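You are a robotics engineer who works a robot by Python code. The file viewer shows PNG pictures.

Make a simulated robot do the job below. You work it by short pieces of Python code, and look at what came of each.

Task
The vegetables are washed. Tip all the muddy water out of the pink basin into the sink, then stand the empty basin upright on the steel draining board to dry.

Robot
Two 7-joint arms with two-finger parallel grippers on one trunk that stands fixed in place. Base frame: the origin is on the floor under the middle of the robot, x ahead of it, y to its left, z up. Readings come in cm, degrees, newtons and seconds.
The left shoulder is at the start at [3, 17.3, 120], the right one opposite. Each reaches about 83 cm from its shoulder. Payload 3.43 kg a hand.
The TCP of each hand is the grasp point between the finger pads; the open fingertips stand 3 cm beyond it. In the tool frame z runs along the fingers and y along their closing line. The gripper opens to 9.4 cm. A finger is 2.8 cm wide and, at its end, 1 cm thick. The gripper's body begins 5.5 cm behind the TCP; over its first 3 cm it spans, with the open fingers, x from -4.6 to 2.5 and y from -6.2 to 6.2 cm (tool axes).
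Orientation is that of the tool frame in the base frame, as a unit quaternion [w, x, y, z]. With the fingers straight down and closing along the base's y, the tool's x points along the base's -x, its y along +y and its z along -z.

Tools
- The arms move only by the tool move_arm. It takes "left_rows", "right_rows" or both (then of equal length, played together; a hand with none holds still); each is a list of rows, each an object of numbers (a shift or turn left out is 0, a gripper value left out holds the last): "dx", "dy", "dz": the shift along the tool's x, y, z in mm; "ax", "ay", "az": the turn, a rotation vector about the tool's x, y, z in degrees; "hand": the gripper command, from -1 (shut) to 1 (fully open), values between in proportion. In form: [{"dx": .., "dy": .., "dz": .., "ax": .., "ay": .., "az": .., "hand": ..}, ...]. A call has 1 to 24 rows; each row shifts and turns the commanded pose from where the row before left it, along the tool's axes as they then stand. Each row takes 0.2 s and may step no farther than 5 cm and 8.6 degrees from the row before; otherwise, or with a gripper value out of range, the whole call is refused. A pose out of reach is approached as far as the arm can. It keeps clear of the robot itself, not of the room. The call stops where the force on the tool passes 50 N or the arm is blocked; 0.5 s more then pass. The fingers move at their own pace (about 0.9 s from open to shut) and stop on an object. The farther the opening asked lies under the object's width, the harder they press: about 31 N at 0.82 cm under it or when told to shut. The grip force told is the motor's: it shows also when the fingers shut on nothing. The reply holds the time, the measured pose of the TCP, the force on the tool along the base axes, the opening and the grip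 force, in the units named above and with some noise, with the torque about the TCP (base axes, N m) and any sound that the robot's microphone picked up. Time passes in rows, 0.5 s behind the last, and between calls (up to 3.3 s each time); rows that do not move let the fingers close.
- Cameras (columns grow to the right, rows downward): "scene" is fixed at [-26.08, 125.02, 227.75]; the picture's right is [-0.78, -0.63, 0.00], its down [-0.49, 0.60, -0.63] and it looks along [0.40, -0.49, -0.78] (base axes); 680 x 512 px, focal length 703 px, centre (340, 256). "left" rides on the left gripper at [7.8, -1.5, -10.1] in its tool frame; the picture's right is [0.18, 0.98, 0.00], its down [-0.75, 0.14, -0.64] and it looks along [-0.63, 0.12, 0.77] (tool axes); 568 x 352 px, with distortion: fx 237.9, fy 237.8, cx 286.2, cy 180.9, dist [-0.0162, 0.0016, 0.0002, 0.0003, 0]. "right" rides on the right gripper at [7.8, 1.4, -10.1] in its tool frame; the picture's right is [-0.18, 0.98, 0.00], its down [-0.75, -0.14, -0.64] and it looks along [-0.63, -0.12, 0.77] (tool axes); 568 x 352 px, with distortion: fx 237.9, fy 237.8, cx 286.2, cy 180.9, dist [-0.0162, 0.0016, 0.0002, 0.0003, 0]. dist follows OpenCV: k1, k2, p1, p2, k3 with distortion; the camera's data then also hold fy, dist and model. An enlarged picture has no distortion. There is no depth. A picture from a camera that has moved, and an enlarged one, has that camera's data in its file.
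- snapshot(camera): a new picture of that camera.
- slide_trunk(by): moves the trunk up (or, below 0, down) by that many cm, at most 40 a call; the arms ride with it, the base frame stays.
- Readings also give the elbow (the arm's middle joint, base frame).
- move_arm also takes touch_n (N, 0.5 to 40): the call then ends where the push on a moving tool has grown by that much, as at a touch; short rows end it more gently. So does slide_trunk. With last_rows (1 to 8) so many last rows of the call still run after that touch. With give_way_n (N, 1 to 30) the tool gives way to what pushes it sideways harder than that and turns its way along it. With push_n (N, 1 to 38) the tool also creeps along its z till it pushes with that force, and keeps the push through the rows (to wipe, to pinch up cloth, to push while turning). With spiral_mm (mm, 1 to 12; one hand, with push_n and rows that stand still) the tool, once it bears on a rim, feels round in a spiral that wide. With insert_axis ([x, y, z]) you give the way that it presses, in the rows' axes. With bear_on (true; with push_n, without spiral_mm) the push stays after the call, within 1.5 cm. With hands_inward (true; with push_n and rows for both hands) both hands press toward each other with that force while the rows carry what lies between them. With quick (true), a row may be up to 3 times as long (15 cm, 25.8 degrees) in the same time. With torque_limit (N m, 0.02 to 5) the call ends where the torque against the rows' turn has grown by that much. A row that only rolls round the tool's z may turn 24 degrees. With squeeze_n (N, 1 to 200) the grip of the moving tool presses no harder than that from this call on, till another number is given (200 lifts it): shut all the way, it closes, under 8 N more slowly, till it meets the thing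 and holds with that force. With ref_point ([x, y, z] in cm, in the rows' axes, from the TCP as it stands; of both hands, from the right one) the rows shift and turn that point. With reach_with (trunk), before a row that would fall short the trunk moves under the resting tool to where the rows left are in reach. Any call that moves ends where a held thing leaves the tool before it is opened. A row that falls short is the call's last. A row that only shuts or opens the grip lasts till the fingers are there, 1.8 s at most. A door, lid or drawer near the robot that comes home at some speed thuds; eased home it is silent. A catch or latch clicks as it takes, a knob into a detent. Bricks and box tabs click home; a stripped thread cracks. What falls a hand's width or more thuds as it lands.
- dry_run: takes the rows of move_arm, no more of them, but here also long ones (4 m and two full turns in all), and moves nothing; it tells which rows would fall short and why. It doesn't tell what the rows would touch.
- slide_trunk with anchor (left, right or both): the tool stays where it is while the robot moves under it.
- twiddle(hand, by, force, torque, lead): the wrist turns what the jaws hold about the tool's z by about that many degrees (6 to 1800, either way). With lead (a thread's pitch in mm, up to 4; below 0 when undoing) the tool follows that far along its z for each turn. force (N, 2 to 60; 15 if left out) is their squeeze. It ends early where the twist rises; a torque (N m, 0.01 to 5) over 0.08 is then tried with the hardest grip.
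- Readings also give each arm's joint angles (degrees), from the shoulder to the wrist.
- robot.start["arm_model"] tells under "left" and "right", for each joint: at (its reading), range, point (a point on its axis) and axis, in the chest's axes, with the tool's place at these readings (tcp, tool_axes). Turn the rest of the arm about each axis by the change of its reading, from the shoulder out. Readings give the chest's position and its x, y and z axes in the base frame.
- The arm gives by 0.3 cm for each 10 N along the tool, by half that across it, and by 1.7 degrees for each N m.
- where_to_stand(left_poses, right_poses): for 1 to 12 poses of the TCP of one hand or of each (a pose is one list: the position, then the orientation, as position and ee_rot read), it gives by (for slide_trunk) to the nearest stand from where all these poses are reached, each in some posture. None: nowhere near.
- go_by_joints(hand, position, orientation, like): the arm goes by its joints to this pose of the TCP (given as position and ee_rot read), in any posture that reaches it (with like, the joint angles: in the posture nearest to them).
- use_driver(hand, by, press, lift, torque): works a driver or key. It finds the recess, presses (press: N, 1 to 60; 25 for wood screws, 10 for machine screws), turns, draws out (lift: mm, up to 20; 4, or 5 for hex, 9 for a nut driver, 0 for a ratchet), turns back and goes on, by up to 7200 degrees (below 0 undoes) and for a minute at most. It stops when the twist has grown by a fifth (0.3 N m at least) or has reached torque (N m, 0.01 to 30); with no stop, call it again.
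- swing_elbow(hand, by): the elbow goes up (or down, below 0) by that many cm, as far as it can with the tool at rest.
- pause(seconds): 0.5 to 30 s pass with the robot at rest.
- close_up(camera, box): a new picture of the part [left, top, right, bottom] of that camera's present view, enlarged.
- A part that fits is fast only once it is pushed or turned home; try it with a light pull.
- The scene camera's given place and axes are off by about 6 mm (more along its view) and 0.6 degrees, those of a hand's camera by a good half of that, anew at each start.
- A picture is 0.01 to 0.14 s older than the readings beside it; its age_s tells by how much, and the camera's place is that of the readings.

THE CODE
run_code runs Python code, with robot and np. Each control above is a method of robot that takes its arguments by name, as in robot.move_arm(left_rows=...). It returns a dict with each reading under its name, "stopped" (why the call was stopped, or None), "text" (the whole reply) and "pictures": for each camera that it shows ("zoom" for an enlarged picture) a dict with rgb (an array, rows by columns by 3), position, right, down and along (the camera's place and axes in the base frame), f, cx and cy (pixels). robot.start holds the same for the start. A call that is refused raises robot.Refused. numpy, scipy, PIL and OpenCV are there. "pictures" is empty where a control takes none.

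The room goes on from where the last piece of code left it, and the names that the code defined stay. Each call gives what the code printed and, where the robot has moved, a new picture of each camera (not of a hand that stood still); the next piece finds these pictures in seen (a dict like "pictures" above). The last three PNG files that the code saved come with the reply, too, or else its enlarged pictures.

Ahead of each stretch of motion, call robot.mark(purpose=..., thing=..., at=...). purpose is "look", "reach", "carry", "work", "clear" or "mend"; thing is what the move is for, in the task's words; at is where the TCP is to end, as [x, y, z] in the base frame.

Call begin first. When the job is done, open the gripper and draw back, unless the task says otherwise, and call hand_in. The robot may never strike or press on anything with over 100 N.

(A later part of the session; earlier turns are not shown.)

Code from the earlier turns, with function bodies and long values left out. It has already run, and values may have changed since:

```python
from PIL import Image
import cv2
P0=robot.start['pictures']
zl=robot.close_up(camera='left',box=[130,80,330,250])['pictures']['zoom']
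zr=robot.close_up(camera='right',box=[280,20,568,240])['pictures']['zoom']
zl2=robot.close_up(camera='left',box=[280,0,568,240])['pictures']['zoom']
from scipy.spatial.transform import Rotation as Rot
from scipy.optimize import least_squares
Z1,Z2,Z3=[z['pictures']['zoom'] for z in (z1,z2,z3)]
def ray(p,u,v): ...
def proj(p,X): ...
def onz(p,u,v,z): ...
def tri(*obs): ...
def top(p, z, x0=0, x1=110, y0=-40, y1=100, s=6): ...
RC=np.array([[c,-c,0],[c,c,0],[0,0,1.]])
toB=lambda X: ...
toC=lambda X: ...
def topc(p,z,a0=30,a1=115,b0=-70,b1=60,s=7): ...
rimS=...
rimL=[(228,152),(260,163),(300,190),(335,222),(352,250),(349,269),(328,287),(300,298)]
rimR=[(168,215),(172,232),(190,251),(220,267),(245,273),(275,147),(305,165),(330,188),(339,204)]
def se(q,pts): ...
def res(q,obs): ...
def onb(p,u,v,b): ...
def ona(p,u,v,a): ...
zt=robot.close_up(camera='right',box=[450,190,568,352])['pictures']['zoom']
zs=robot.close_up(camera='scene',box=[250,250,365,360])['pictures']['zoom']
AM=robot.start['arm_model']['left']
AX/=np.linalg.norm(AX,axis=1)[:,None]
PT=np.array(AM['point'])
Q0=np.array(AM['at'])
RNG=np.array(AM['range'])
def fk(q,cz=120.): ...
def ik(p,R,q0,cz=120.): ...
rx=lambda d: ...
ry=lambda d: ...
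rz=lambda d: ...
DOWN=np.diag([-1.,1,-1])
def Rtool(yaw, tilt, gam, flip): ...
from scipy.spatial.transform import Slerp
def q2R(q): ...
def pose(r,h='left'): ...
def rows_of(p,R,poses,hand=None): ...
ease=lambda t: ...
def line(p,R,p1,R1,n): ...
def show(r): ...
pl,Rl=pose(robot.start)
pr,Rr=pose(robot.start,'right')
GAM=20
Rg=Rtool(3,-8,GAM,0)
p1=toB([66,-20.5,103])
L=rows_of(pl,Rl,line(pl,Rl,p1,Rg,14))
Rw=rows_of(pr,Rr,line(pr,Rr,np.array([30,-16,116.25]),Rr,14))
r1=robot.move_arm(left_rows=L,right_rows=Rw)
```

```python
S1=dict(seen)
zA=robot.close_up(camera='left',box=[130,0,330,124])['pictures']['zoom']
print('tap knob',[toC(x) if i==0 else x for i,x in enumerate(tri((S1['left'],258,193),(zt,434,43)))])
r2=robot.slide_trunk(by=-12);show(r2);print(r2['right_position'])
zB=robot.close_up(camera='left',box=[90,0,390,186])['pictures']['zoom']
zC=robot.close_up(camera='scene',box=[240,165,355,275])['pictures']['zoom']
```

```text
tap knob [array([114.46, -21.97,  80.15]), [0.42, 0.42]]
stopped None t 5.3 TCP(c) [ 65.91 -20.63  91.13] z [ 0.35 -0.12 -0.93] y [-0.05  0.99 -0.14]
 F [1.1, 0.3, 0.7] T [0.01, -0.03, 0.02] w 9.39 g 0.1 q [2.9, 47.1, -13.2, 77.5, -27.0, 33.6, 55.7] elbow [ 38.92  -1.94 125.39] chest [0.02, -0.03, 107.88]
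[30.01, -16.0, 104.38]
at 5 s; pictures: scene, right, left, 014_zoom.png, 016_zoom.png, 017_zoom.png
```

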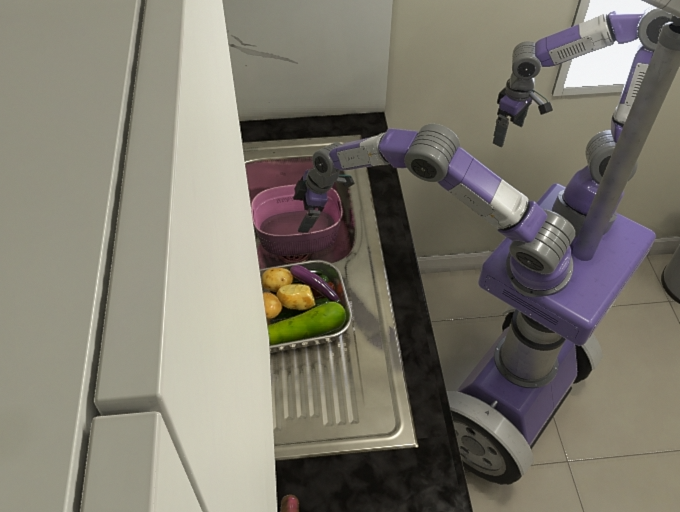

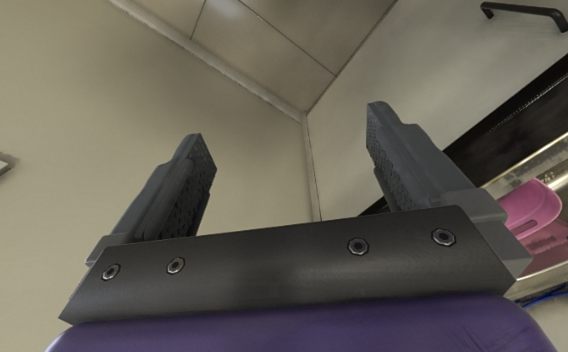

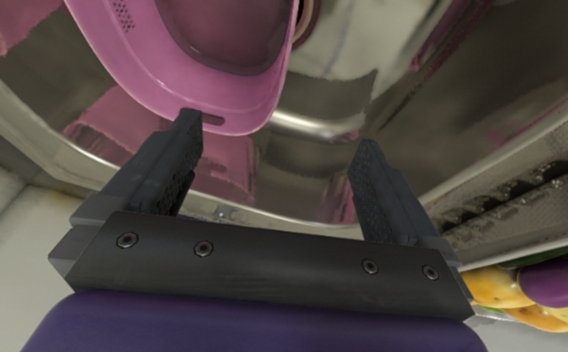

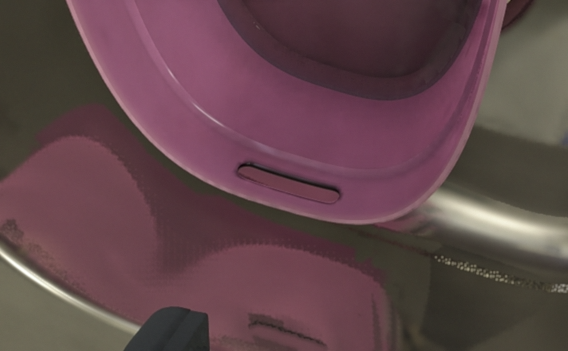

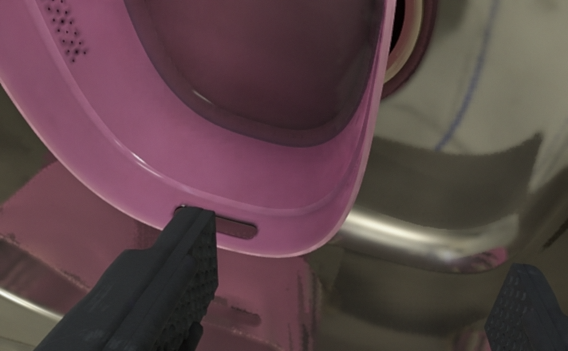

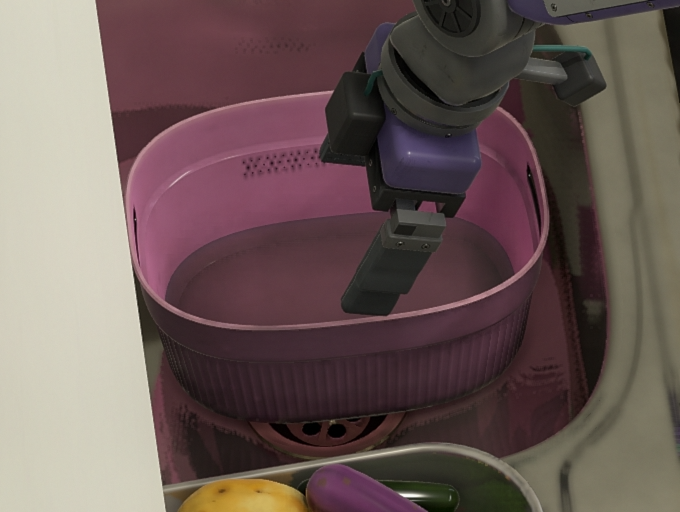

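```python
S2=dict(seen)
rimA=[(70,2),(88,45),(115,97),(150,139),(195,175),(250,200),(310,216),(365,222),(405,211),(440,181),(465,140),(486,75),(504,5)]
rimB=[(2,78),(30,122),(70,167),(115,201),(155,225),(235,251),(285,256),(320,245),(347,212),(366,155),(381,80),(392,5)]
for o in ([(Z3,rimS),(zA,rimA),(zB,rimB)],[(zA,rimA),(zB,rimB),(zl,rimL)],[(Z3,rimS),(zA,rimA),(zB,rimB),(zl,rimL),(zr,rimR)]):
    r=least_squares(res,[68,-33,77,13,9,0,3],args=(o,));print(r.x.round(2),np.degrees(r.x[5]).round(1),r.fun.round(2))
for z in (76.5,77.2,77.8):
  for o in ([(zA,rimA)],[(zB,rimB)]):
    r=least_squares(lambda q:res([q[0],q[1],z,12.95,9.7,q[2],2.9],o),[68,-33,0]);print(z,r.x,np.degrees(r.x[2]).round(1),np.std(r.fun).round(3),np.mean(r.fun).round(3))
print('slot end',toC(tri((zA,340,197),(zB,258,232))[0]),toC(tri((zA,340,197),(zB,258,232),(zl,337,268))[0]))
# scene camera check on the gripper
p,R=pose(r2)
tips=np.array([p+R@np.array([x,y,3]) for x in(-1.4,1.4) for y in (4.7,5.7)])
print(proj(zC,tips));print(proj(zC,S2['left']['position']))
tips=np.array([p+R@np.array([x,y,3]) for y in (-4.7,4.7) for x in(-1.4,1.4)]);print(proj(S2['left'],tips))
```

```text
[ 68.52 -32.31  77.72  12.99   9.8   -0.04   3.05] -2.1 [-0.28 -0.69 -1.26 -1.28 -0.62 -0.3  -0.28 -0.25 -0.09  0.28  0.28  0.14 -0.02  0.16  0.56  0.73  0.48  0.06 -0.28  0.44  0.32  0.29  0.15  0.19  0.14 -0.22
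 -0.38 -0.32 -0.15 -0.03 -0.17 -0.31  0.92  0.89  0.59  0.25  0.57  0.4   0.12  0.12  0.04 -0.14 -0.45 -0.68]
[ 67.64 -32.59  78.68  13.07   9.82   0.05   2.82] 3.0 [-0.01  0.03  0.18  0.09  0.07  0.06 -0.02 -0.02 -0.01 -0.01  0.02 -0.06 -0.02 -0.07  0.08 -0.05 -0.35 -0.07  0.13  0.13  0.16  0.05  0.    0.01  0.02  0.05
 -0.08 -0.03 -0.01 -0.07 -0.12  0.03 -0.11]
[ 68.46 -32.29  77.93  12.89   9.85  -0.     2.91] -0.1 [-0.17 -0.57 -1.11 -1.3  -0.86 -0.67 -0.56 -0.28 -0.02  0.28  0.45  0.5   0.36  0.39  0.63  0.76  0.6   0.31 -0.01  0.45  0.39  0.41  0.25  0.19  0.09 -0.17
 -0.31 -0.33 -0.28 -0.21 -0.31 -0.36  0.79  0.84  0.6   0.2   0.43  0.35  0.1   0.01 -0.15 -0.27 -0.44 -0.53 -0.02 -0.93 -0.98 -0.71 -0.76 -0.6  -0.04  0.12
  0.05  0.27  0.5   0.17 -0.39  0.42  0.62  0.77  0.95]
76.5 [ 69.85 -32.66  -0.13] -7.3 0.348 0.159
76.5 [ 71.07 -32.99  -0.17] -9.7 0.545 0.257
77.2 [ 69.18 -32.6   -0.08] -4.3 0.255 0.121
77.2 [ 69.97 -32.8   -0.1 ] -5.5 0.394 0.196
77.8 [ 68.61 -32.57  -0.03] -1.8 0.175 0.085
77.8 [ 69.06 -32.65  -0.04] -2.3 0.268 0.13
slot end [ 80.15 -28.98  76.83] [ 79.37 -28.8   77.56]
[[350.   280.37]
 [352.13 295.04]
 [396.36 284.33]
 [398.6  298.93]]
[[566.07  69.99]]
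[[211.88 150.86]
 [211.32 110.53]
 [349.13 171.64]
 [364.77 136.77]]
at 5 s; pictures: none, as the robot has not moved
```

```python
pc=p1-[0,0,12];Rc=Rg
pg=toB([67.5,-23.1,75.4])
hand=np.interp(np.arange(10),[0,6,9],[0.9,0.0,0.0])
L=rows_of(pc,Rc,line(pc,Rc,pg,Rg,10),hand)
print(robot.dry_run(left_rows=L)['text'])
robot.mark(purpose='reach',thing='pink basin',at=[float(v) for v in pg])
r3=robot.move_arm(left_rows=L);show(r3);pc=pg
zC=robot.close_up(camera='scene',box=[240,165,365,285])['pictures']['zoom']
```

```text
every row is in reach
stopped None t 7.6 TCP(c) [ 67.43 -23.15  75.55] z [ 0.35 -0.11 -0.93] y [-0.05  0.99 -0.14]
 F [-0.8, 1.0, 0.1] T [-0.03, 0.01, 0.01] w 4.71 g 0.0 q [7.8, 70.6, -14.6, 61.3, -25.8, 25.5, 57.4] elbow [ 41.92  -6.55 113.44] chest [0.02, -0.03, 107.87]
at 8 s; pictures: scene, left, 021_zoom.png
```

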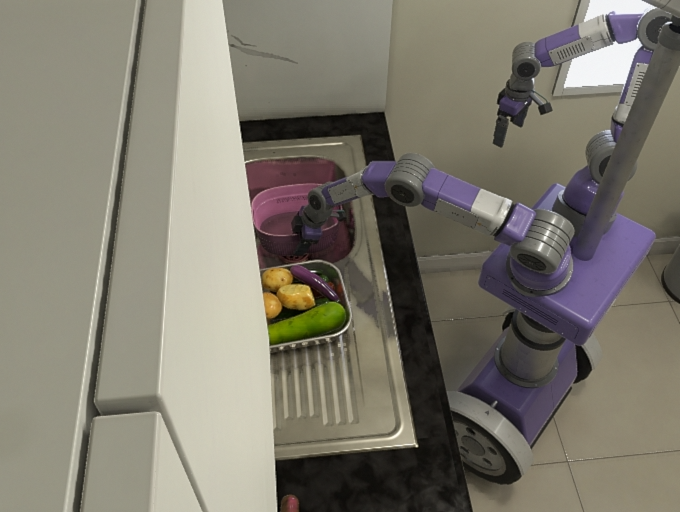

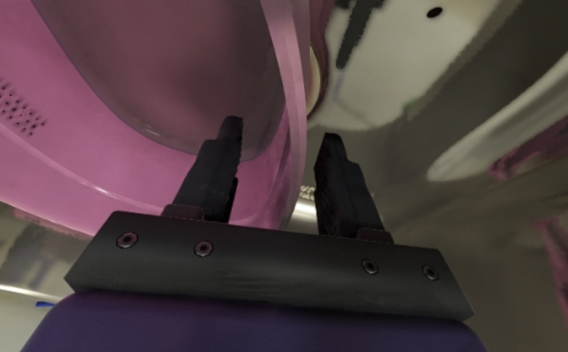

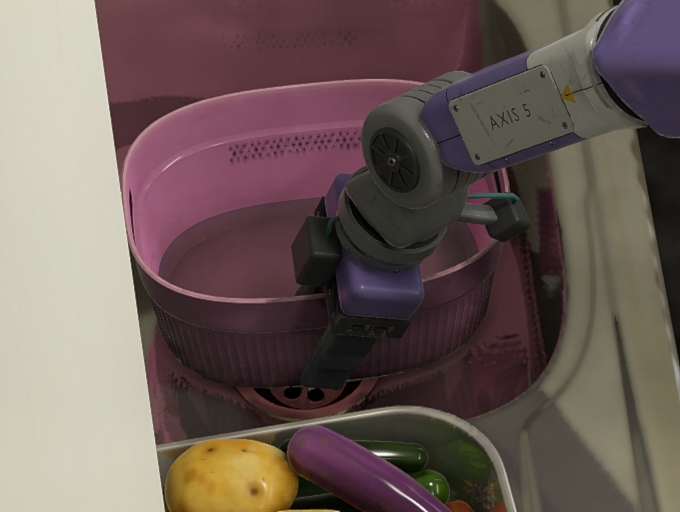

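```python
S3=dict(seen)
r4=robot.move_arm(left_rows=[{'hand':-1}]);show(r4);print(r4['text'][-400:])
zD=robot.close_up(camera='scene',box=[240,165,365,285])['pictures']['zoom']
```

```text
stopped None t 9.0 TCP(c) [ 67.44 -23.14  75.59] z [ 0.35 -0.12 -0.93] y [-0.05  0.99 -0.14]
 F [-0.3, 0.5, -0.1] T [-0.12, -0.04, 0.01] w 0.91 g 31.1 q [7.9, 70.5, -14.5, 61.6, -25.8, 25.2, 57.4] elbow [ 41.75  -6.62 113.12] chest [0.02, -0.03, 107.87]
.14, 0.23]
right_torque: [-0.03, 0.0, -0.02]
right_width: 9.41
right_gripper_force: 0.1
right_joint angles: [-26.3, -0.8, -11.6, 131.8, -23.6, 56.6, 29.1]
right_elbow: [5.74, -27.78, 138.47]
left joints allow a turn about the tool's z of: [250.0, -160.0]
trunk travel left (down, up): [-19.6, 21.4]
chest position: [0.02, -0.03, 107.87]
chest axes: [[1.0, 0.0, 0.0], [0.0, 1.0, 0.0], [0.0, 0.0, 1.0]]
at 9 s; pictures: scene, left, 024_zoom.png
```

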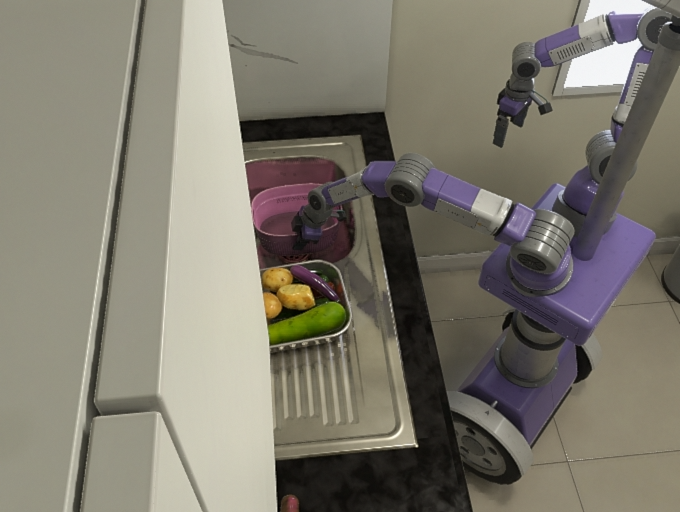

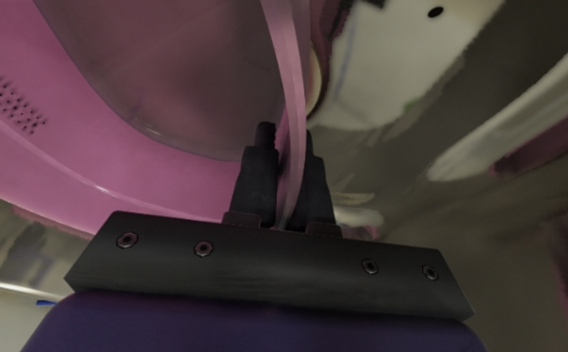

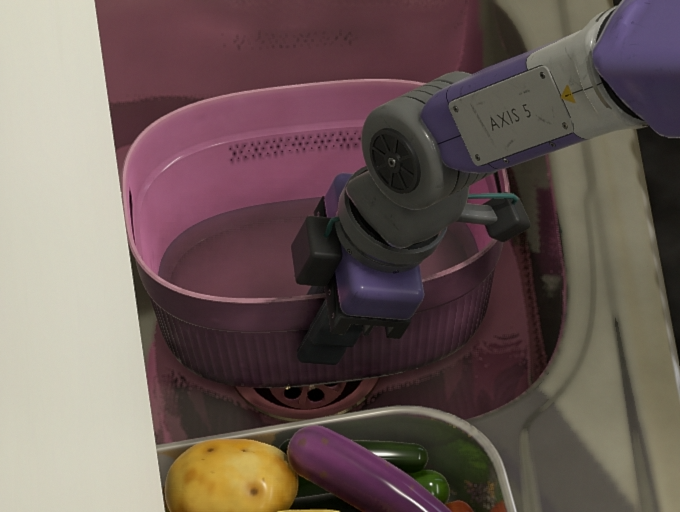

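```python
from scipy.interpolate import PchipInterpolator
S4=dict(seen)
t_=np.linspace(0,2*np.pi,72,endpoint=False)
def ring(A,B,z,n=2.9): return np.c_[A*np.sign(np.cos(t_))*abs(np.cos(t_))**(2/n),B*np.sign(np.sin(t_))*abs(np.sin(t_))**(2/n),np.full(len(t_),z)]
BAS=np.vstack([ring(13,9.8,0),ring(12.9,9.7,-3.4),ring(12,8.9,-7.5),ring(11.4,8.2,-11.8)])
TB=np.array([0.2,9.3,-3.0])
def basin_pts(pC,yaw,th,pts=BAS): return (pts-TB)@(rz(yaw)@rx(th)).T+pC
def sink_in(P):
    d=abs(P[:,:2]-[71,-26.5])-np.array([18,21.2])+10
    return -(np.linalg.norm(np.maximum(d,0),axis=1)+np.minimum(d.max(1),0)-10)
def clear(P):
    s=sink_in(P);up=np.maximum(P[:,2]-83.3,0)
    return np.where(s>0,np.hypot(s,up),P[:,2]-83.3).min()
K=np.array([[0,67.5,-23.1,75.4,3],[8,68.3,-21.3,80.5,2],[24,70,-18.3,86.5,-4],[45,71,-17,91,-14],[60,71,-18.3,93.7,-22],[85,70,-22.3,97.5,-35],[112,68.5,-26.5,100.5,-46]])
PP=PchipInterpolator(K[:,0],K[:,1:])
def pour(th):
    v=PP(th);return toB(v[:3]),Rtool(v[3],th-8,GAM,0)
q=np.array(r4['left_joint angles'])
for th in (0,4,8,16,24,35,45,55,65,75,85,95,105,112):
    v=PP(th);P=basin_pts(v[:3],v[3],th);lip=basin_pts(v[:3],v[3],th,np.array([[0,-9.8,0.]]))
    p,R=pour(th);q,e=ik(p,R,q,107.9);pts=fk(q,107.9)[2]
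    print(th,'clr %.1f zmin %.1f amax %.1f bmax %.1f'%(clear(P),P[:,2].min(),P[:,0].max(),P[:,1].max()),'lip',lip[0].round(0),'cam',toC(p+R@[7.8,-1.5,-10.1]).round(0),'wr',toC(pts[5]).round(0),q.round(0),round(e,2))
```

```text
0 clr 1.7 zmin 66.6 amax 80.8 bmax -22.5 lip [ 68. -42.  78.] cam [ 57. -24.  82.] wr [ 60. -21.  94.] [  8.  71. -14.  61. -26.  26.  57.] 0.0
4 clr 2.1 zmin 68.2 amax 81.2 bmax -21.7 lip [ 69. -41.  80.] cam [ 57. -24.  85.] wr [ 61. -21.  97.] [  6.  68. -16.  61. -26.  31.  56.] 0.0
8 clr 2.4 zmin 69.4 amax 81.5 bmax -20.8 lip [ 69. -41.  81.] cam [ 58. -23.  87.] wr [ 61. -22. 100.] [  5.  66. -16.  60. -27.  37.  55.] 0.0
16 clr 3.0 zmin 70.6 amax 81.9 bmax -18.2 lip [ 69. -39.  82.] cam [ 58. -22.  90.] wr [ 62. -22. 103.] [  4.  65. -18.  57. -29.  46.  50.] 0.0
24 clr 3.3 zmin 71.3 amax 82.2 bmax -15.6 lip [ 68. -37.  81.] cam [ 59. -21.  93.] wr [ 63. -23. 105.] [  2.  65. -20.  53. -32.  54.  45.] 0.0
35 clr 3.1 zmin 71.8 amax 82.3 bmax -12.7 lip [ 68. -34.  81.] cam [ 59. -20.  94.] wr [ 62. -25. 106.] [  0.  67. -23.  48. -36.  61.  40.] 0.0
45 clr 2.8 zmin 72.4 amax 82.2 bmax -10.5 lip [ 67. -32.  80.] cam [ 59. -20.  96.] wr [ 61. -27. 106.] [ -3.  68. -26.  47. -41.  65.  36.] 0.0
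55 clr 2.6 zmin 73.5 amax 82.5 bmax -9.4 lip [ 66. -30.  79.] cam [ 59. -20.  96.] wr [ 60. -29. 106.] [ -6.  70. -30.  47. -47.  67.  33.] 0.0
65 clr 2.8 zmin 74.9 amax 83.1 bmax -8.9 lip [ 66. -29.  78.] cam [ 58. -20.  97.] wr [ 58. -31. 105.] [-10.  73. -33.  47. -52.  68.  32.] 0.0
75 clr 3.3 zmin 76.9 amax 83.5 bmax -8.9 lip [ 66. -27.  78.] cam [ 58. -21.  97.] wr [ 56. -32. 104.] [-14.  75. -38.  49. -58.  69.  32.] 0.0
85 clr 4.3 zmin 78.5 amax 83.8 bmax -9.0 lip [ 67. -26.  79.] cam [ 57. -22.  98.] wr [ 53. -34. 102.] [-17.  78. -42.  51. -64.  69.  33.] 0.0
95 clr 4.5 zmin 79.4 amax 84.3 bmax -9.0 lip [ 69. -25.  79.] cam [ 57. -22.  98.] wr [ 52. -34. 100.] [-20.  81. -46.  53. -70.  69.  35.] 0.0
105 clr 5.9 zmin 80.6 amax 84.9 bmax -9.1 lip [ 70. -24.  81.] cam [ 57. -23.  98.] wr [ 51. -34.  97.] [-22.  85. -50.  54. -75.  70.  37.] 0.0
112 clr 7.2 zmin 81.7 amax 85.4 bmax -9.4 lip [ 72. -23.  82.] cam [ 57. -23.  97.] wr [ 50. -34.  96.] [-23.  88. -53.  54. -79.  71.  39.] 0.0
at 9 s; pictures: none, as the robot has not moved
```

```python
ths=45*ease(np.linspace(0,1,17)[1:])
poses=[pour(t) for t in ths]
L=rows_of(pc,Rc,poses)
print(robot.dry_run(left_rows=L)['text'])
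robot.mark(purpose='work',thing='pink basin: tip the muddy water into the sink',at=[float(v) for v in pour(112)[0]])
r5=robot.move_arm(left_rows=L);show(r5)
if r5['stopped'] is None: pc,Rc=poses[-1]
print([l for l in r5['text'].split('\n') if 'sound' in l or 'heard' in l])
zD=robot.close_up(camera='scene',box=[240,140,380,285])['pictures']['zoom']
```

```text
every row is in reach
stopped None t 12.8 TCP(c) [ 71.01 -17.1   90.88] z [ 0.47  0.47 -0.75] y [0.19 0.78 0.6 ]
 F [1.7, -0.7, -7.2] T [0.35, 0.15, 0.03] w 0.91 g 31.1 q [-3.0, 68.7, -26.7, 47.2, -40.6, 64.8, 36.0] elbow [ 38.36  -9.93 116.15] chest [0.06, 0.04, 107.96]
[]
at 13 s; pictures: scene, left, 028_zoom.png
```

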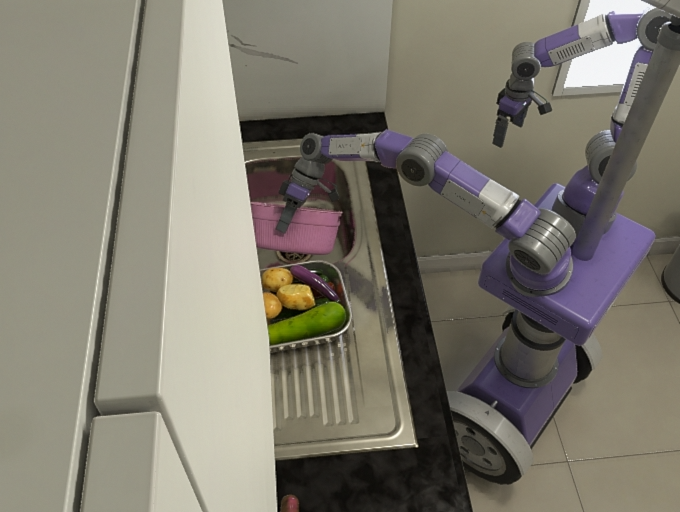

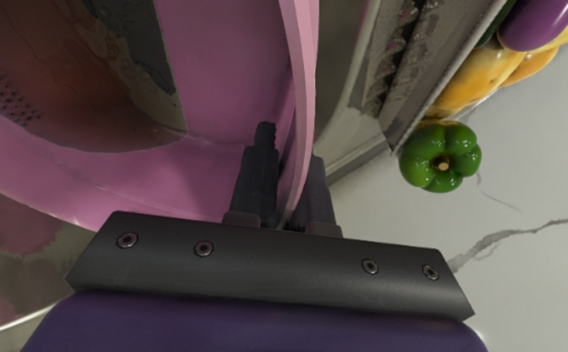

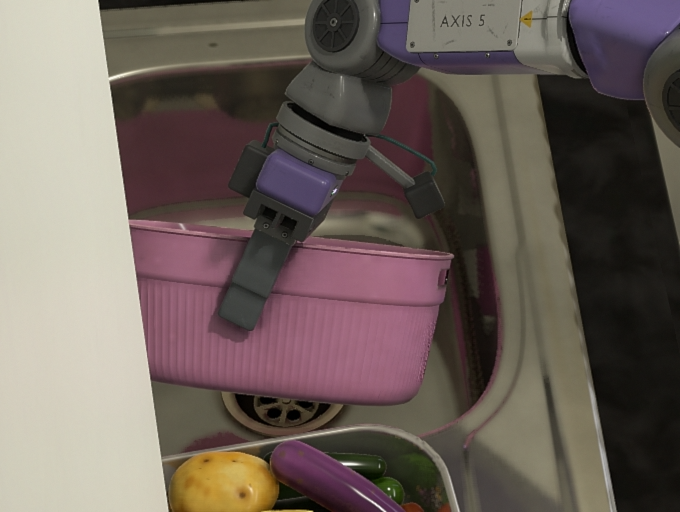

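```python
S5=dict(seen)
def overlay(p,PC,name,off=(0,0,0)):
    im=p['rgb'].copy();X=toB(PC+off);ok=((X-p['position'])@p['along'])>1
    for u,v in proj(p,X[ok]):
        if abs(u)<2000 and abs(v)<2000: cv2.circle(im,(int(round(u)),int(round(v))),1,(0,255,0),-1)
    Image.fromarray(im).save(name)
pg4,Rg4=pose(r4)
BT=(toB(basin_pts(np.array([67.45,-23.15,75.55]),3,0))-pg4)@Rg4   # basin points in tool frame
def bas_now(r,BT_=None):
    p,R=pose(r);return toC((BT if BT_ is None else BT_)@R.T+p)
overlay(S4['left'],bas_now(r4),'o1.png');overlay(S5['left'],bas_now(r5),'o2.png');overlay(zD,bas_now(r5),'o3.png',(0.5,1.3,0))
```

```text
at 13 s; pictures: o1.png, o2.png, o3.png
```

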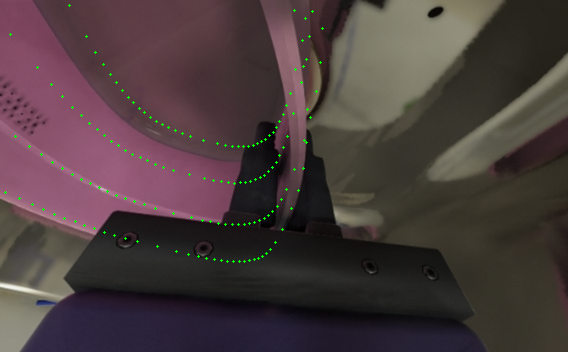

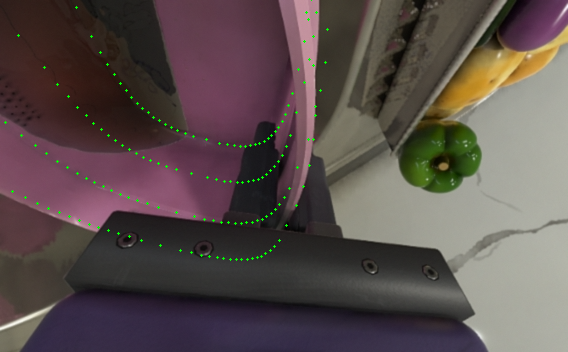

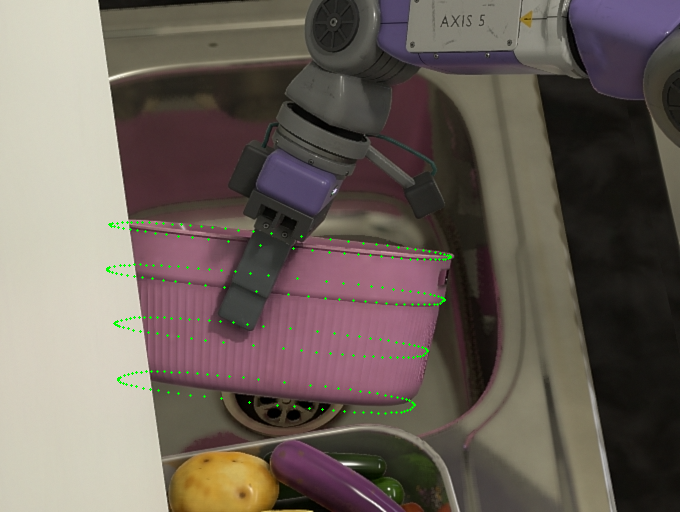

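```python
ths=PchipInterpolator([0,2,15,21,24],[45,48,82,107,112])(np.arange(1,25))
poses=[pour(t) for t in ths]
L=rows_of(pc,Rc,poses)
d=robot.dry_run(left_rows=L)['text'];print(d)
if d.startswith('every'):
    r6=robot.move_arm(left_rows=L);show(r6)
    if r6['stopped'] is None: pc,Rc=poses[-1]
    print(r6['text'])
    zD=robot.close_up(camera='scene',box=[240,130,400,295])['pictures']['zoom']
```

```text
every row is in reach
stopped None t 19.2 TCP(c) [ 68.37 -26.71 100.3 ] z [0.89 0.38 0.23] y [-0.17 -0.17  0.97]
 F [0.1, -0.5, -2.5] T [-0.08, -0.01, 0.03] w 0.88 g 31.1 q [-22.5, 87.9, -52.1, 53.9, -80.4, 71.6, 39.0] elbow [ 29.57 -18.46 110.44] chest [0.01, 0.01, 107.95]
time_s: 19.2
left_position: [67.23, 29.46, 100.3]
left_ee_rot: [0.114, 0.144, 0.604, 0.775]
left_wrist_force: [0.1, -0.5, -2.5]
left_torque: [-0.08, -0.01, 0.03]
left_width: 0.88
left_gripper_force: 31.1
left_joint angles: [-22.5, 87.9, -52.1, 53.9, -80.4, 71.6, 39.0]
left_elbow: [33.96, 7.86, 110.44]
right_position: [29.97, -16.07, 104.4]
right_ee_rot: [0.0, -0.001, 1.0, -0.001]
right_wrist_force: [-0.2, 0.1, 0.2]
right_torque: [-0.01, 0.01, 0.02]
right_width: 9.41
right_gripper_force: 0.1
right_joint angles: [-26.3, -0.8, -11.6, 131.8, -23.6, 56.6, 29.1]
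right_elbow: [5.74, -27.78, 138.47]
left joints allow a turn about the tool's z of: [210.0, -130.0]
trunk travel left (down, up): [-19.6, 21.4]
chest position: [0.01, 0.01, 107.95]
chest axes: [[1.0, 0.0, -0.0001], [0.0, 1.0, 0.0], [0.0001, 0.0, 1.0]]
at 19 s; pictures: scene, left, 032_zoom.png
```

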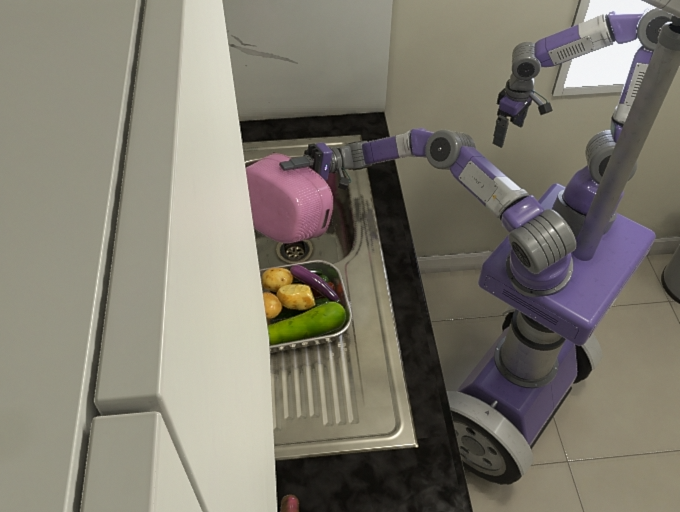

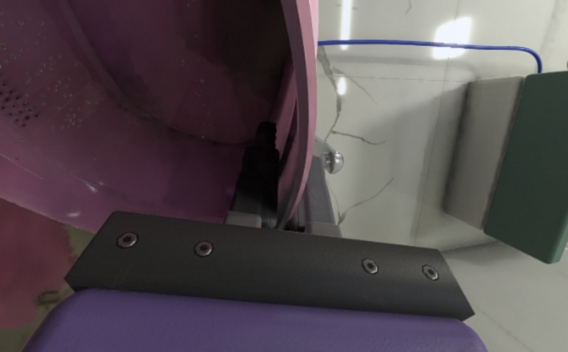

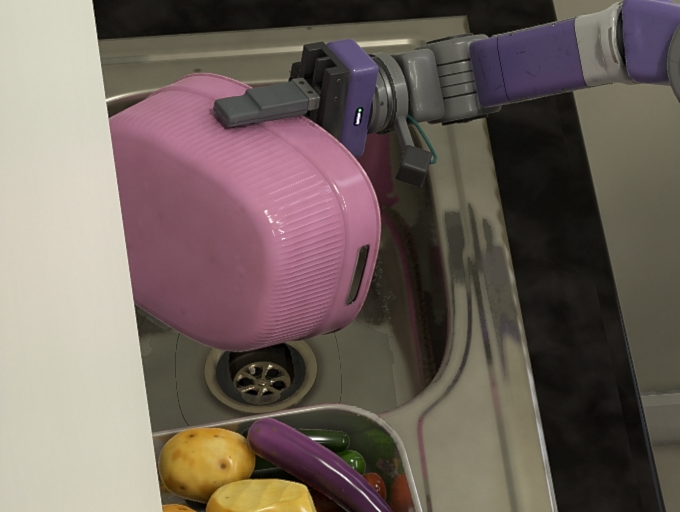

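```python
S6=dict(seen)
r7=robot.pause(seconds=2);show(r7)
zE=robot.close_up(camera='right',box=[430,130,568,300])['pictures']['zoom']
zF=robot.close_up(camera='left',box=[0,0,320,230])['pictures']['zoom']
zG=robot.close_up(camera='scene',box=[255,315,435,475])['pictures']['zoom']
X,e=tri((S6['left'],333,160),(zt,435,232),(S1['right'],562,238));print('tap?',toC(X),e)
X,e=tri((S5['left'],441,158),(S1['left'],432,222),(P0['left'],362,232));print('pepper',toC(X),e)
```

```text
stopped None t 21.2 TCP(c) [ 68.39 -26.67 100.33] z [0.89 0.38 0.23] y [-0.17 -0.17  0.97]
 F [-0.7, 1.2, -0.9] T [-0.12, 0.0, 0.03] w 0.88 g 30.9 q [-22.5, 87.9, -52.1, 53.9, -80.3, 71.6, 39.0] elbow [ 29.57 -18.46 110.44] chest [0.01, 0.02, 107.95]
tap? [ 71.61 -27.05 105.75] [1.02, 7.35, 6.64]
pepper [80.48 -0.75 95.15] [1.12, 1.48, 1.53]
at 21 s; pictures: scene, 035_zoom.png, 036_zoom.png, 037_zoom.png
```

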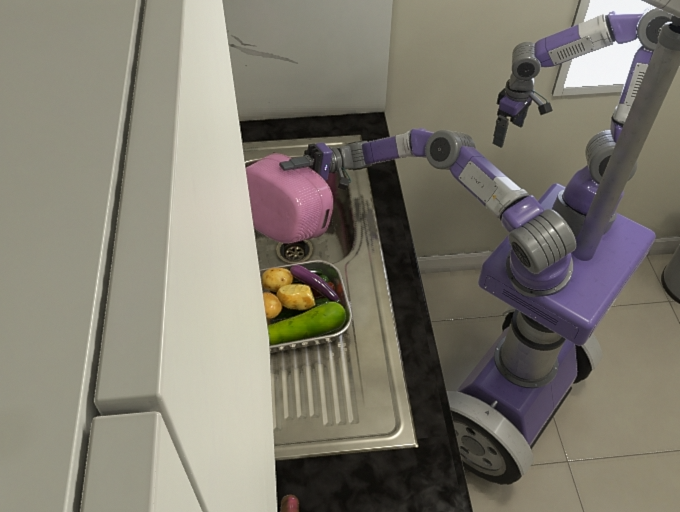

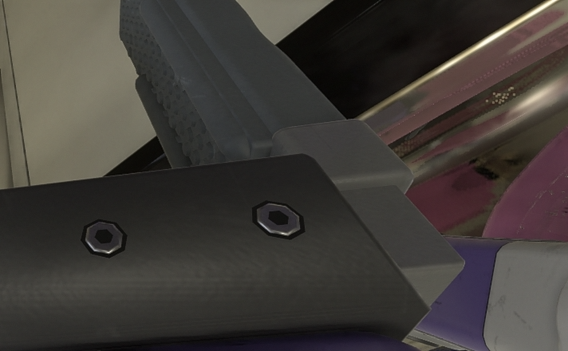

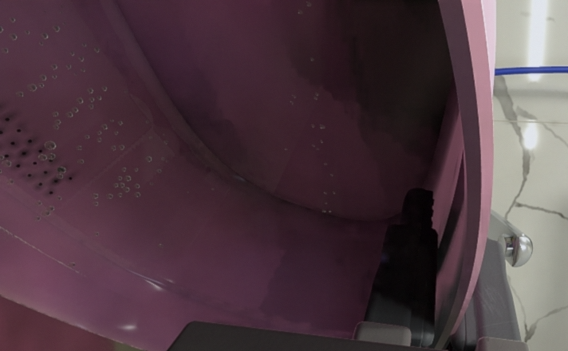

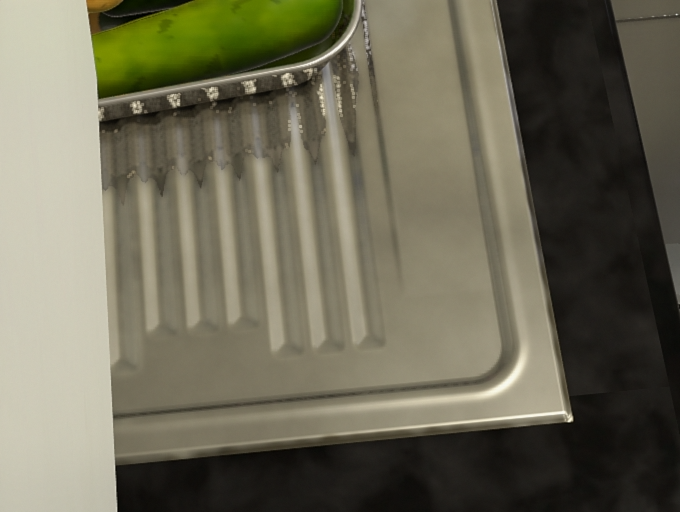

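```python
X,e=tri((S6['left'],333,160),(zt,435,232));print('spout',toC(X),e)
print('wall unit at wall',ona(S6['left'],470,80,108),ona(S6['left'],445,210,108))
zz=ona(S6['left'],470,80,108)[2]
print('front',toC(onz(S6['left'],522,75,zz)),toC(onz(S6['left'],484,230,zz)))
o,d=ray(S5['left'],441,157);d1=ray(S5['left'],441,121)[1];d2=ray(S5['left'],441,193)[1]
ang=np.arccos(d1@d2)/2
for rad in (3,3.5,4,4.5): print('pepper r',rad,toC(o+d*rad/np.sin(ang)))
X,e=tri((zs,285,218),(S1['left'],540,182),(zl2,262,215));print('cut potato',toC(X),e)
X,e=tri((zs,198,138),(S1['left'],468,175));print('potato',toC(X),e)
X,e=tri((zs,280,92),(S1['left'],493,158),(zl2,207,252));print('eggplant',toC(X),e)
for z in (88,89,90,91,92):
    print(z,'scene tray left rim',toC(onz(zs,300,425,z))-[.5,1.3,0],'right',toC(onz(zs,300,62,z))-[.5,1.3,0],'| hand',toC(onz(zl2,360,140,z)),toC(onz(zl2,403,240,z)),toC(onz(zl2,170,250,z)))
for z in (82.5,83.2,84):
    print(z,'board left inner edge',toC(onz(zG,300,396,z))-[.5,1.3,0],'outer',toC(onz(zG,300,446,z))-[.5,1.3,0],'rib end',toC(onz(zG,328,350,z))-[.5,1.3,0],toC(onz(zG,203,330,z))-[.5,1.3,0],'tray foot',toC(onz(zG,200,106,z))-[.5,1.3,0])
def fix(p):
    q=dict(p);q['position']=p['position']-toB([.5,1.3,0]);return q
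X,e=tri((fix(Z1),487,17),(zr,54,277));print('corner',toC(X),e)
X,e=tri((fix(zG),203,328),(zl2,511,66));print('rib end?',toC(X),e)
```

```text
spout [ 82.65 -29.39 109.93] [0.15, 0.15]
wall unit at wall [108.   -16.63 159.24] [108.   -53.06 160.03]
front [ 96.4  -16.7  159.24] [ 95.68 -53.14 159.24]
pepper r 3 [77.27 -4.13 94.29]
pepper r 3.5 [80.27 -1.53 94.11]
pepper r 4 [83.28  1.07 93.92]
pepper r 4.5 [86.29  3.67 93.74]
cut potato [70.43  7.87 89.82] [0.17, 1.36, 1.4]
potato [74.83  2.25 89.67] [0.07, 0.07]
eggplant [70.04  0.11 90.62] [0.34, 0.49, 0.64]
88 scene tray left rim [70.09 18.15 88.  ] right [68.58 -4.86 88.  ] | hand [66.98 20.17 88.  ] [84.62 22.04 88.  ] [68.25 -4.9  88.  ]
89 scene tray left rim [70.09 18.77 89.  ] right [68.58 -4.07 89.  ] | hand [66.32 19.83 89.  ] [83.48 21.65 89.  ] [67.56 -4.57 89.  ]
90 scene tray left rim [70.08 19.4  90.  ] right [68.59 -3.28 90.  ] | hand [65.66 19.49 90.  ] [82.35 21.26 90.  ] [66.86 -4.23 90.  ]
91 scene tray left rim [70.08 20.02 91.  ] right [68.6  -2.49 91.  ] | hand [64.99 19.15 91.  ] [81.21 20.88 91.  ] [66.16 -3.9  91.  ]
92 scene tray left rim [70.07 20.65 92.  ] right [68.6 -1.7 92. ] | hand [64.33 18.81 92.  ] [80.08 20.49 92.  ] [65.46 -3.57 92.  ]
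82.5 board left inner edge [64.43 40.38 82.5 ] outer [64.77 43.95 82.5 ] rib end [62.17 37.21 82.5 ] [70.7  34.82 82.5 ] tray foot [69.68 16.67 82.5 ]
83.2 board left inner edge [64.45 40.7  83.2 ] outer [64.79 44.25 83.2 ] rib end [62.21 37.54 83.2 ] [70.7  35.16 83.2 ] tray foot [69.68 17.1  83.2 ]
84 board left inner edge [64.48 41.06 84.  ] outer [64.82 44.59 84.  ] rib end [62.25 37.91 84.  ] [70.69 35.55 84.  ] tray foot [69.68 17.59 84.  ]
corner [ 46.64 -55.    84.59] [0.07, 0.07]
rib end? [70.33 35.96 84.66] [0.4, 0.4]
at 21 s; pictures: none, as the robot has not moved
```

```python
def obst(P):
    sp=np.linalg.norm(P-[82.6,-29.4,109.5],axis=1).min()-1.7
    d=np.maximum(np.maximum(np.array([57,-4,80])-P,P-np.array([93,20.5,95])),0);tr=np.linalg.norm(d,axis=1).min()
    pe=np.linalg.norm(P-[82,0,94],axis=1).min()-4.5
    return 'spout %.1f tray %.1f pepper %.1f sink %.1f'%(sp,tr,pe,clear(P))
K2=np.array([[0,68.5,-26.5,100.5,-46,112],[.33,65.8,-24.5,103,-33,75],[.67,63.6,-20.5,107,-17,37],[1,63,-13,111,0,0]])
P2=PchipInterpolator(K2[:,0],K2[:,1:])
def trap(n,k=4):
    v=np.minimum(np.minimum(np.arange(1,n+1),np.arange(n,0,-1)),k).astype(float);return np.cumsum(v)/v.sum()
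poses=[];q=np.array(r7['left_joint angles'])
for s in trap(20):
    v=P2(s);p,R=toB(v[:3]),Rtool(v[3],v[4]-8,GAM,0);poses.append((p,R));q,e=ik(p,R,q,107.9)
    print(v.round(0),obst(basin_pts(v[:3],v[3],v[4])),q.round(0),round(e,2))
L=rows_of(pc,Rc,poses)
print(max(np.linalg.norm([r['ax'],r['ay'],r['az']]) for r in L))
d=robot.dry_run(left_rows=L)['text'];print(d)
```

```text
[ 68. -26. 101. -45. 110.] spout 7.4 tray 5.5 pepper 10.9 sink 7.2 [-23.  87. -51.  55. -79.  71.  38.] 0.0
[ 68. -26. 101. -44. 107.] spout 7.9 tray 5.8 pepper 12.0 sink 7.3 [-23.  85. -50.  55. -78.  71.  37.] 0.0
[ 68. -26. 101. -43. 102.] spout 8.7 tray 6.2 pepper 13.8 sink 6.4 [-24.  82. -48.  56. -75.  71.  36.] 0.0
[ 67. -26. 101. -41.  95.] spout 9.5 tray 6.8 pepper 16.0 sink 4.9 [-24.  78. -45.  56. -71.  71.  34.] 0.0
[ 67. -25. 102. -38.  89.] spout 9.9 tray 7.5 pepper 17.2 sink 3.7 [-24.  75. -42.  56. -67.  71.  32.] 0.0
[ 66. -25. 102. -36.  82.] spout 10.3 tray 8.0 pepper 17.3 sink 3.2 [-24.  72. -39.  56. -63.  72.  31.] 0.0
[ 66. -25. 103. -33.  76.] spout 10.1 tray 8.4 pepper 17.4 sink 3.3 [-23.  68. -37.  56. -59.  72.  29.] 0.0
[ 65. -24. 104. -31.  69.] spout 9.9 tray 8.9 pepper 17.5 sink 3.9 [-22.  65. -34.  56. -56.  73.  29.] 0.0
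[ 65. -23. 104. -28.  63.] spout 9.7 tray 9.4 pepper 17.6 sink 4.6 [-21.  62. -32.  56. -52.  73.  29.] 0.0
[ 65. -23. 105. -25.  56.] spout 9.4 tray 10.0 pepper 17.6 sink 4.4 [-20.  58. -30.  57. -48.  74.  29.] 0.0
[ 64. -22. 106. -22.  49.] spout 8.8 tray 10.5 pepper 17.7 sink 4.7 [-19.  54. -29.  58. -44.  73.  30.] 0.0
[ 64. -21. 106. -20.  43.] spout 8.2 tray 11.0 pepper 17.7 sink 5.5 [-18.  50. -27.  60. -41.  73.  32.] 0.0
[ 64. -20. 107. -17.  36.] spout 7.6 tray 11.4 pepper 17.7 sink 6.9 [-17.  47. -26.  62. -37.  71.  33.] 0.0
[ 63. -19. 108. -14.  30.] spout 7.1 tray 11.8 pepper 17.7 sink 8.6 [-16.  42. -25.  64. -34.  69.  35.] 0.0
[ 63. -18. 108. -11.  23.] spout 6.7 tray 12.0 pepper 17.4 sink 10.6 [-14.  38. -24.  68. -30.  67.  36.] 0.0
[ 63. -17. 109.  -8.  17.] spout 6.5 tray 12.2 pepper 17.2 sink 12.8 [-13.  33. -23.  72. -27.  63.  38.] 0.0
[ 63. -15. 110.  -5.  10.] spout 6.3 tray 12.3 pepper 16.8 sink 15.1 [-11.  29. -23.  76. -24.  59.  39.] 0.0
[ 63. -14. 110.  -2.   5.] spout 6.2 tray 12.4 pepper 16.4 sink 17.0 [-10.  25. -23.  79. -21.  56.  39.] 0.0
[ 63. -13. 111.  -1.   2.] spout 6.2 tray 12.4 pepper 16.2 sink 18.3 [ -8.  23. -23.  81. -19.  54.  40.] 0.0
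[ 63. -13. 111.   0.  -0.] spout 6.2 tray 12.4 pepper 16.1 sink 18.9 [ -8.  22. -22.  82. -18.  53.  40.] 0.0
7.276750591676558
every row is in reach
at 21 s; pictures: scene
```

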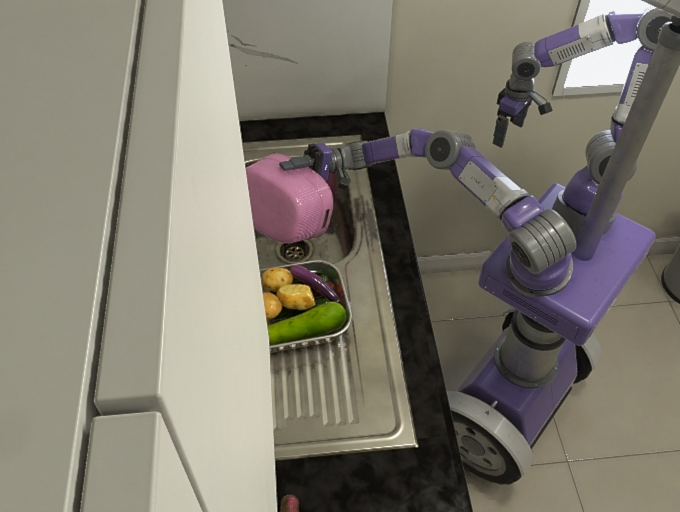

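```python
robot.mark(purpose='carry',thing='empty pink basin to the steel draining board',at=[float(v) for v in toB([68,41.1,92.7])])
r8=robot.move_arm(left_rows=L);show(r8)
if r8['stopped'] is None: pc,Rc=poses[-1]
zH=robot.close_up(camera='scene',box=[245,110,385,230])['pictures']['zoom']
zI=robot.close_up(camera='left',box=[0,0,340,230])['pictures']['zoom']
Image.fromarray(zH['rgb']).save('h.png');Image.fromarray(zI['rgb']).save('i.png')
overlay(zH,bas_now(r8),'o3.png',(0.5,1.3,0))
```

```text
stopped None t 25.7 TCP(c) [ 62.78 -13.13 110.93] z [ 0.34 -0.13 -0.93] y [-0.    0.99 -0.13]
 F [-0.2, 0.1, -0.9] T [0.09, 0.08, -0.01] w 0.88 g 30.9 q [-8.3, 21.5, -22.7, 82.5, -18.6, 53.0, 39.8] elbow [ 31.59   5.94 135.12] chest [0.02, 0.01, 107.95]
at 26 s; pictures: scene, left, h.png, i.png, o3.png
```

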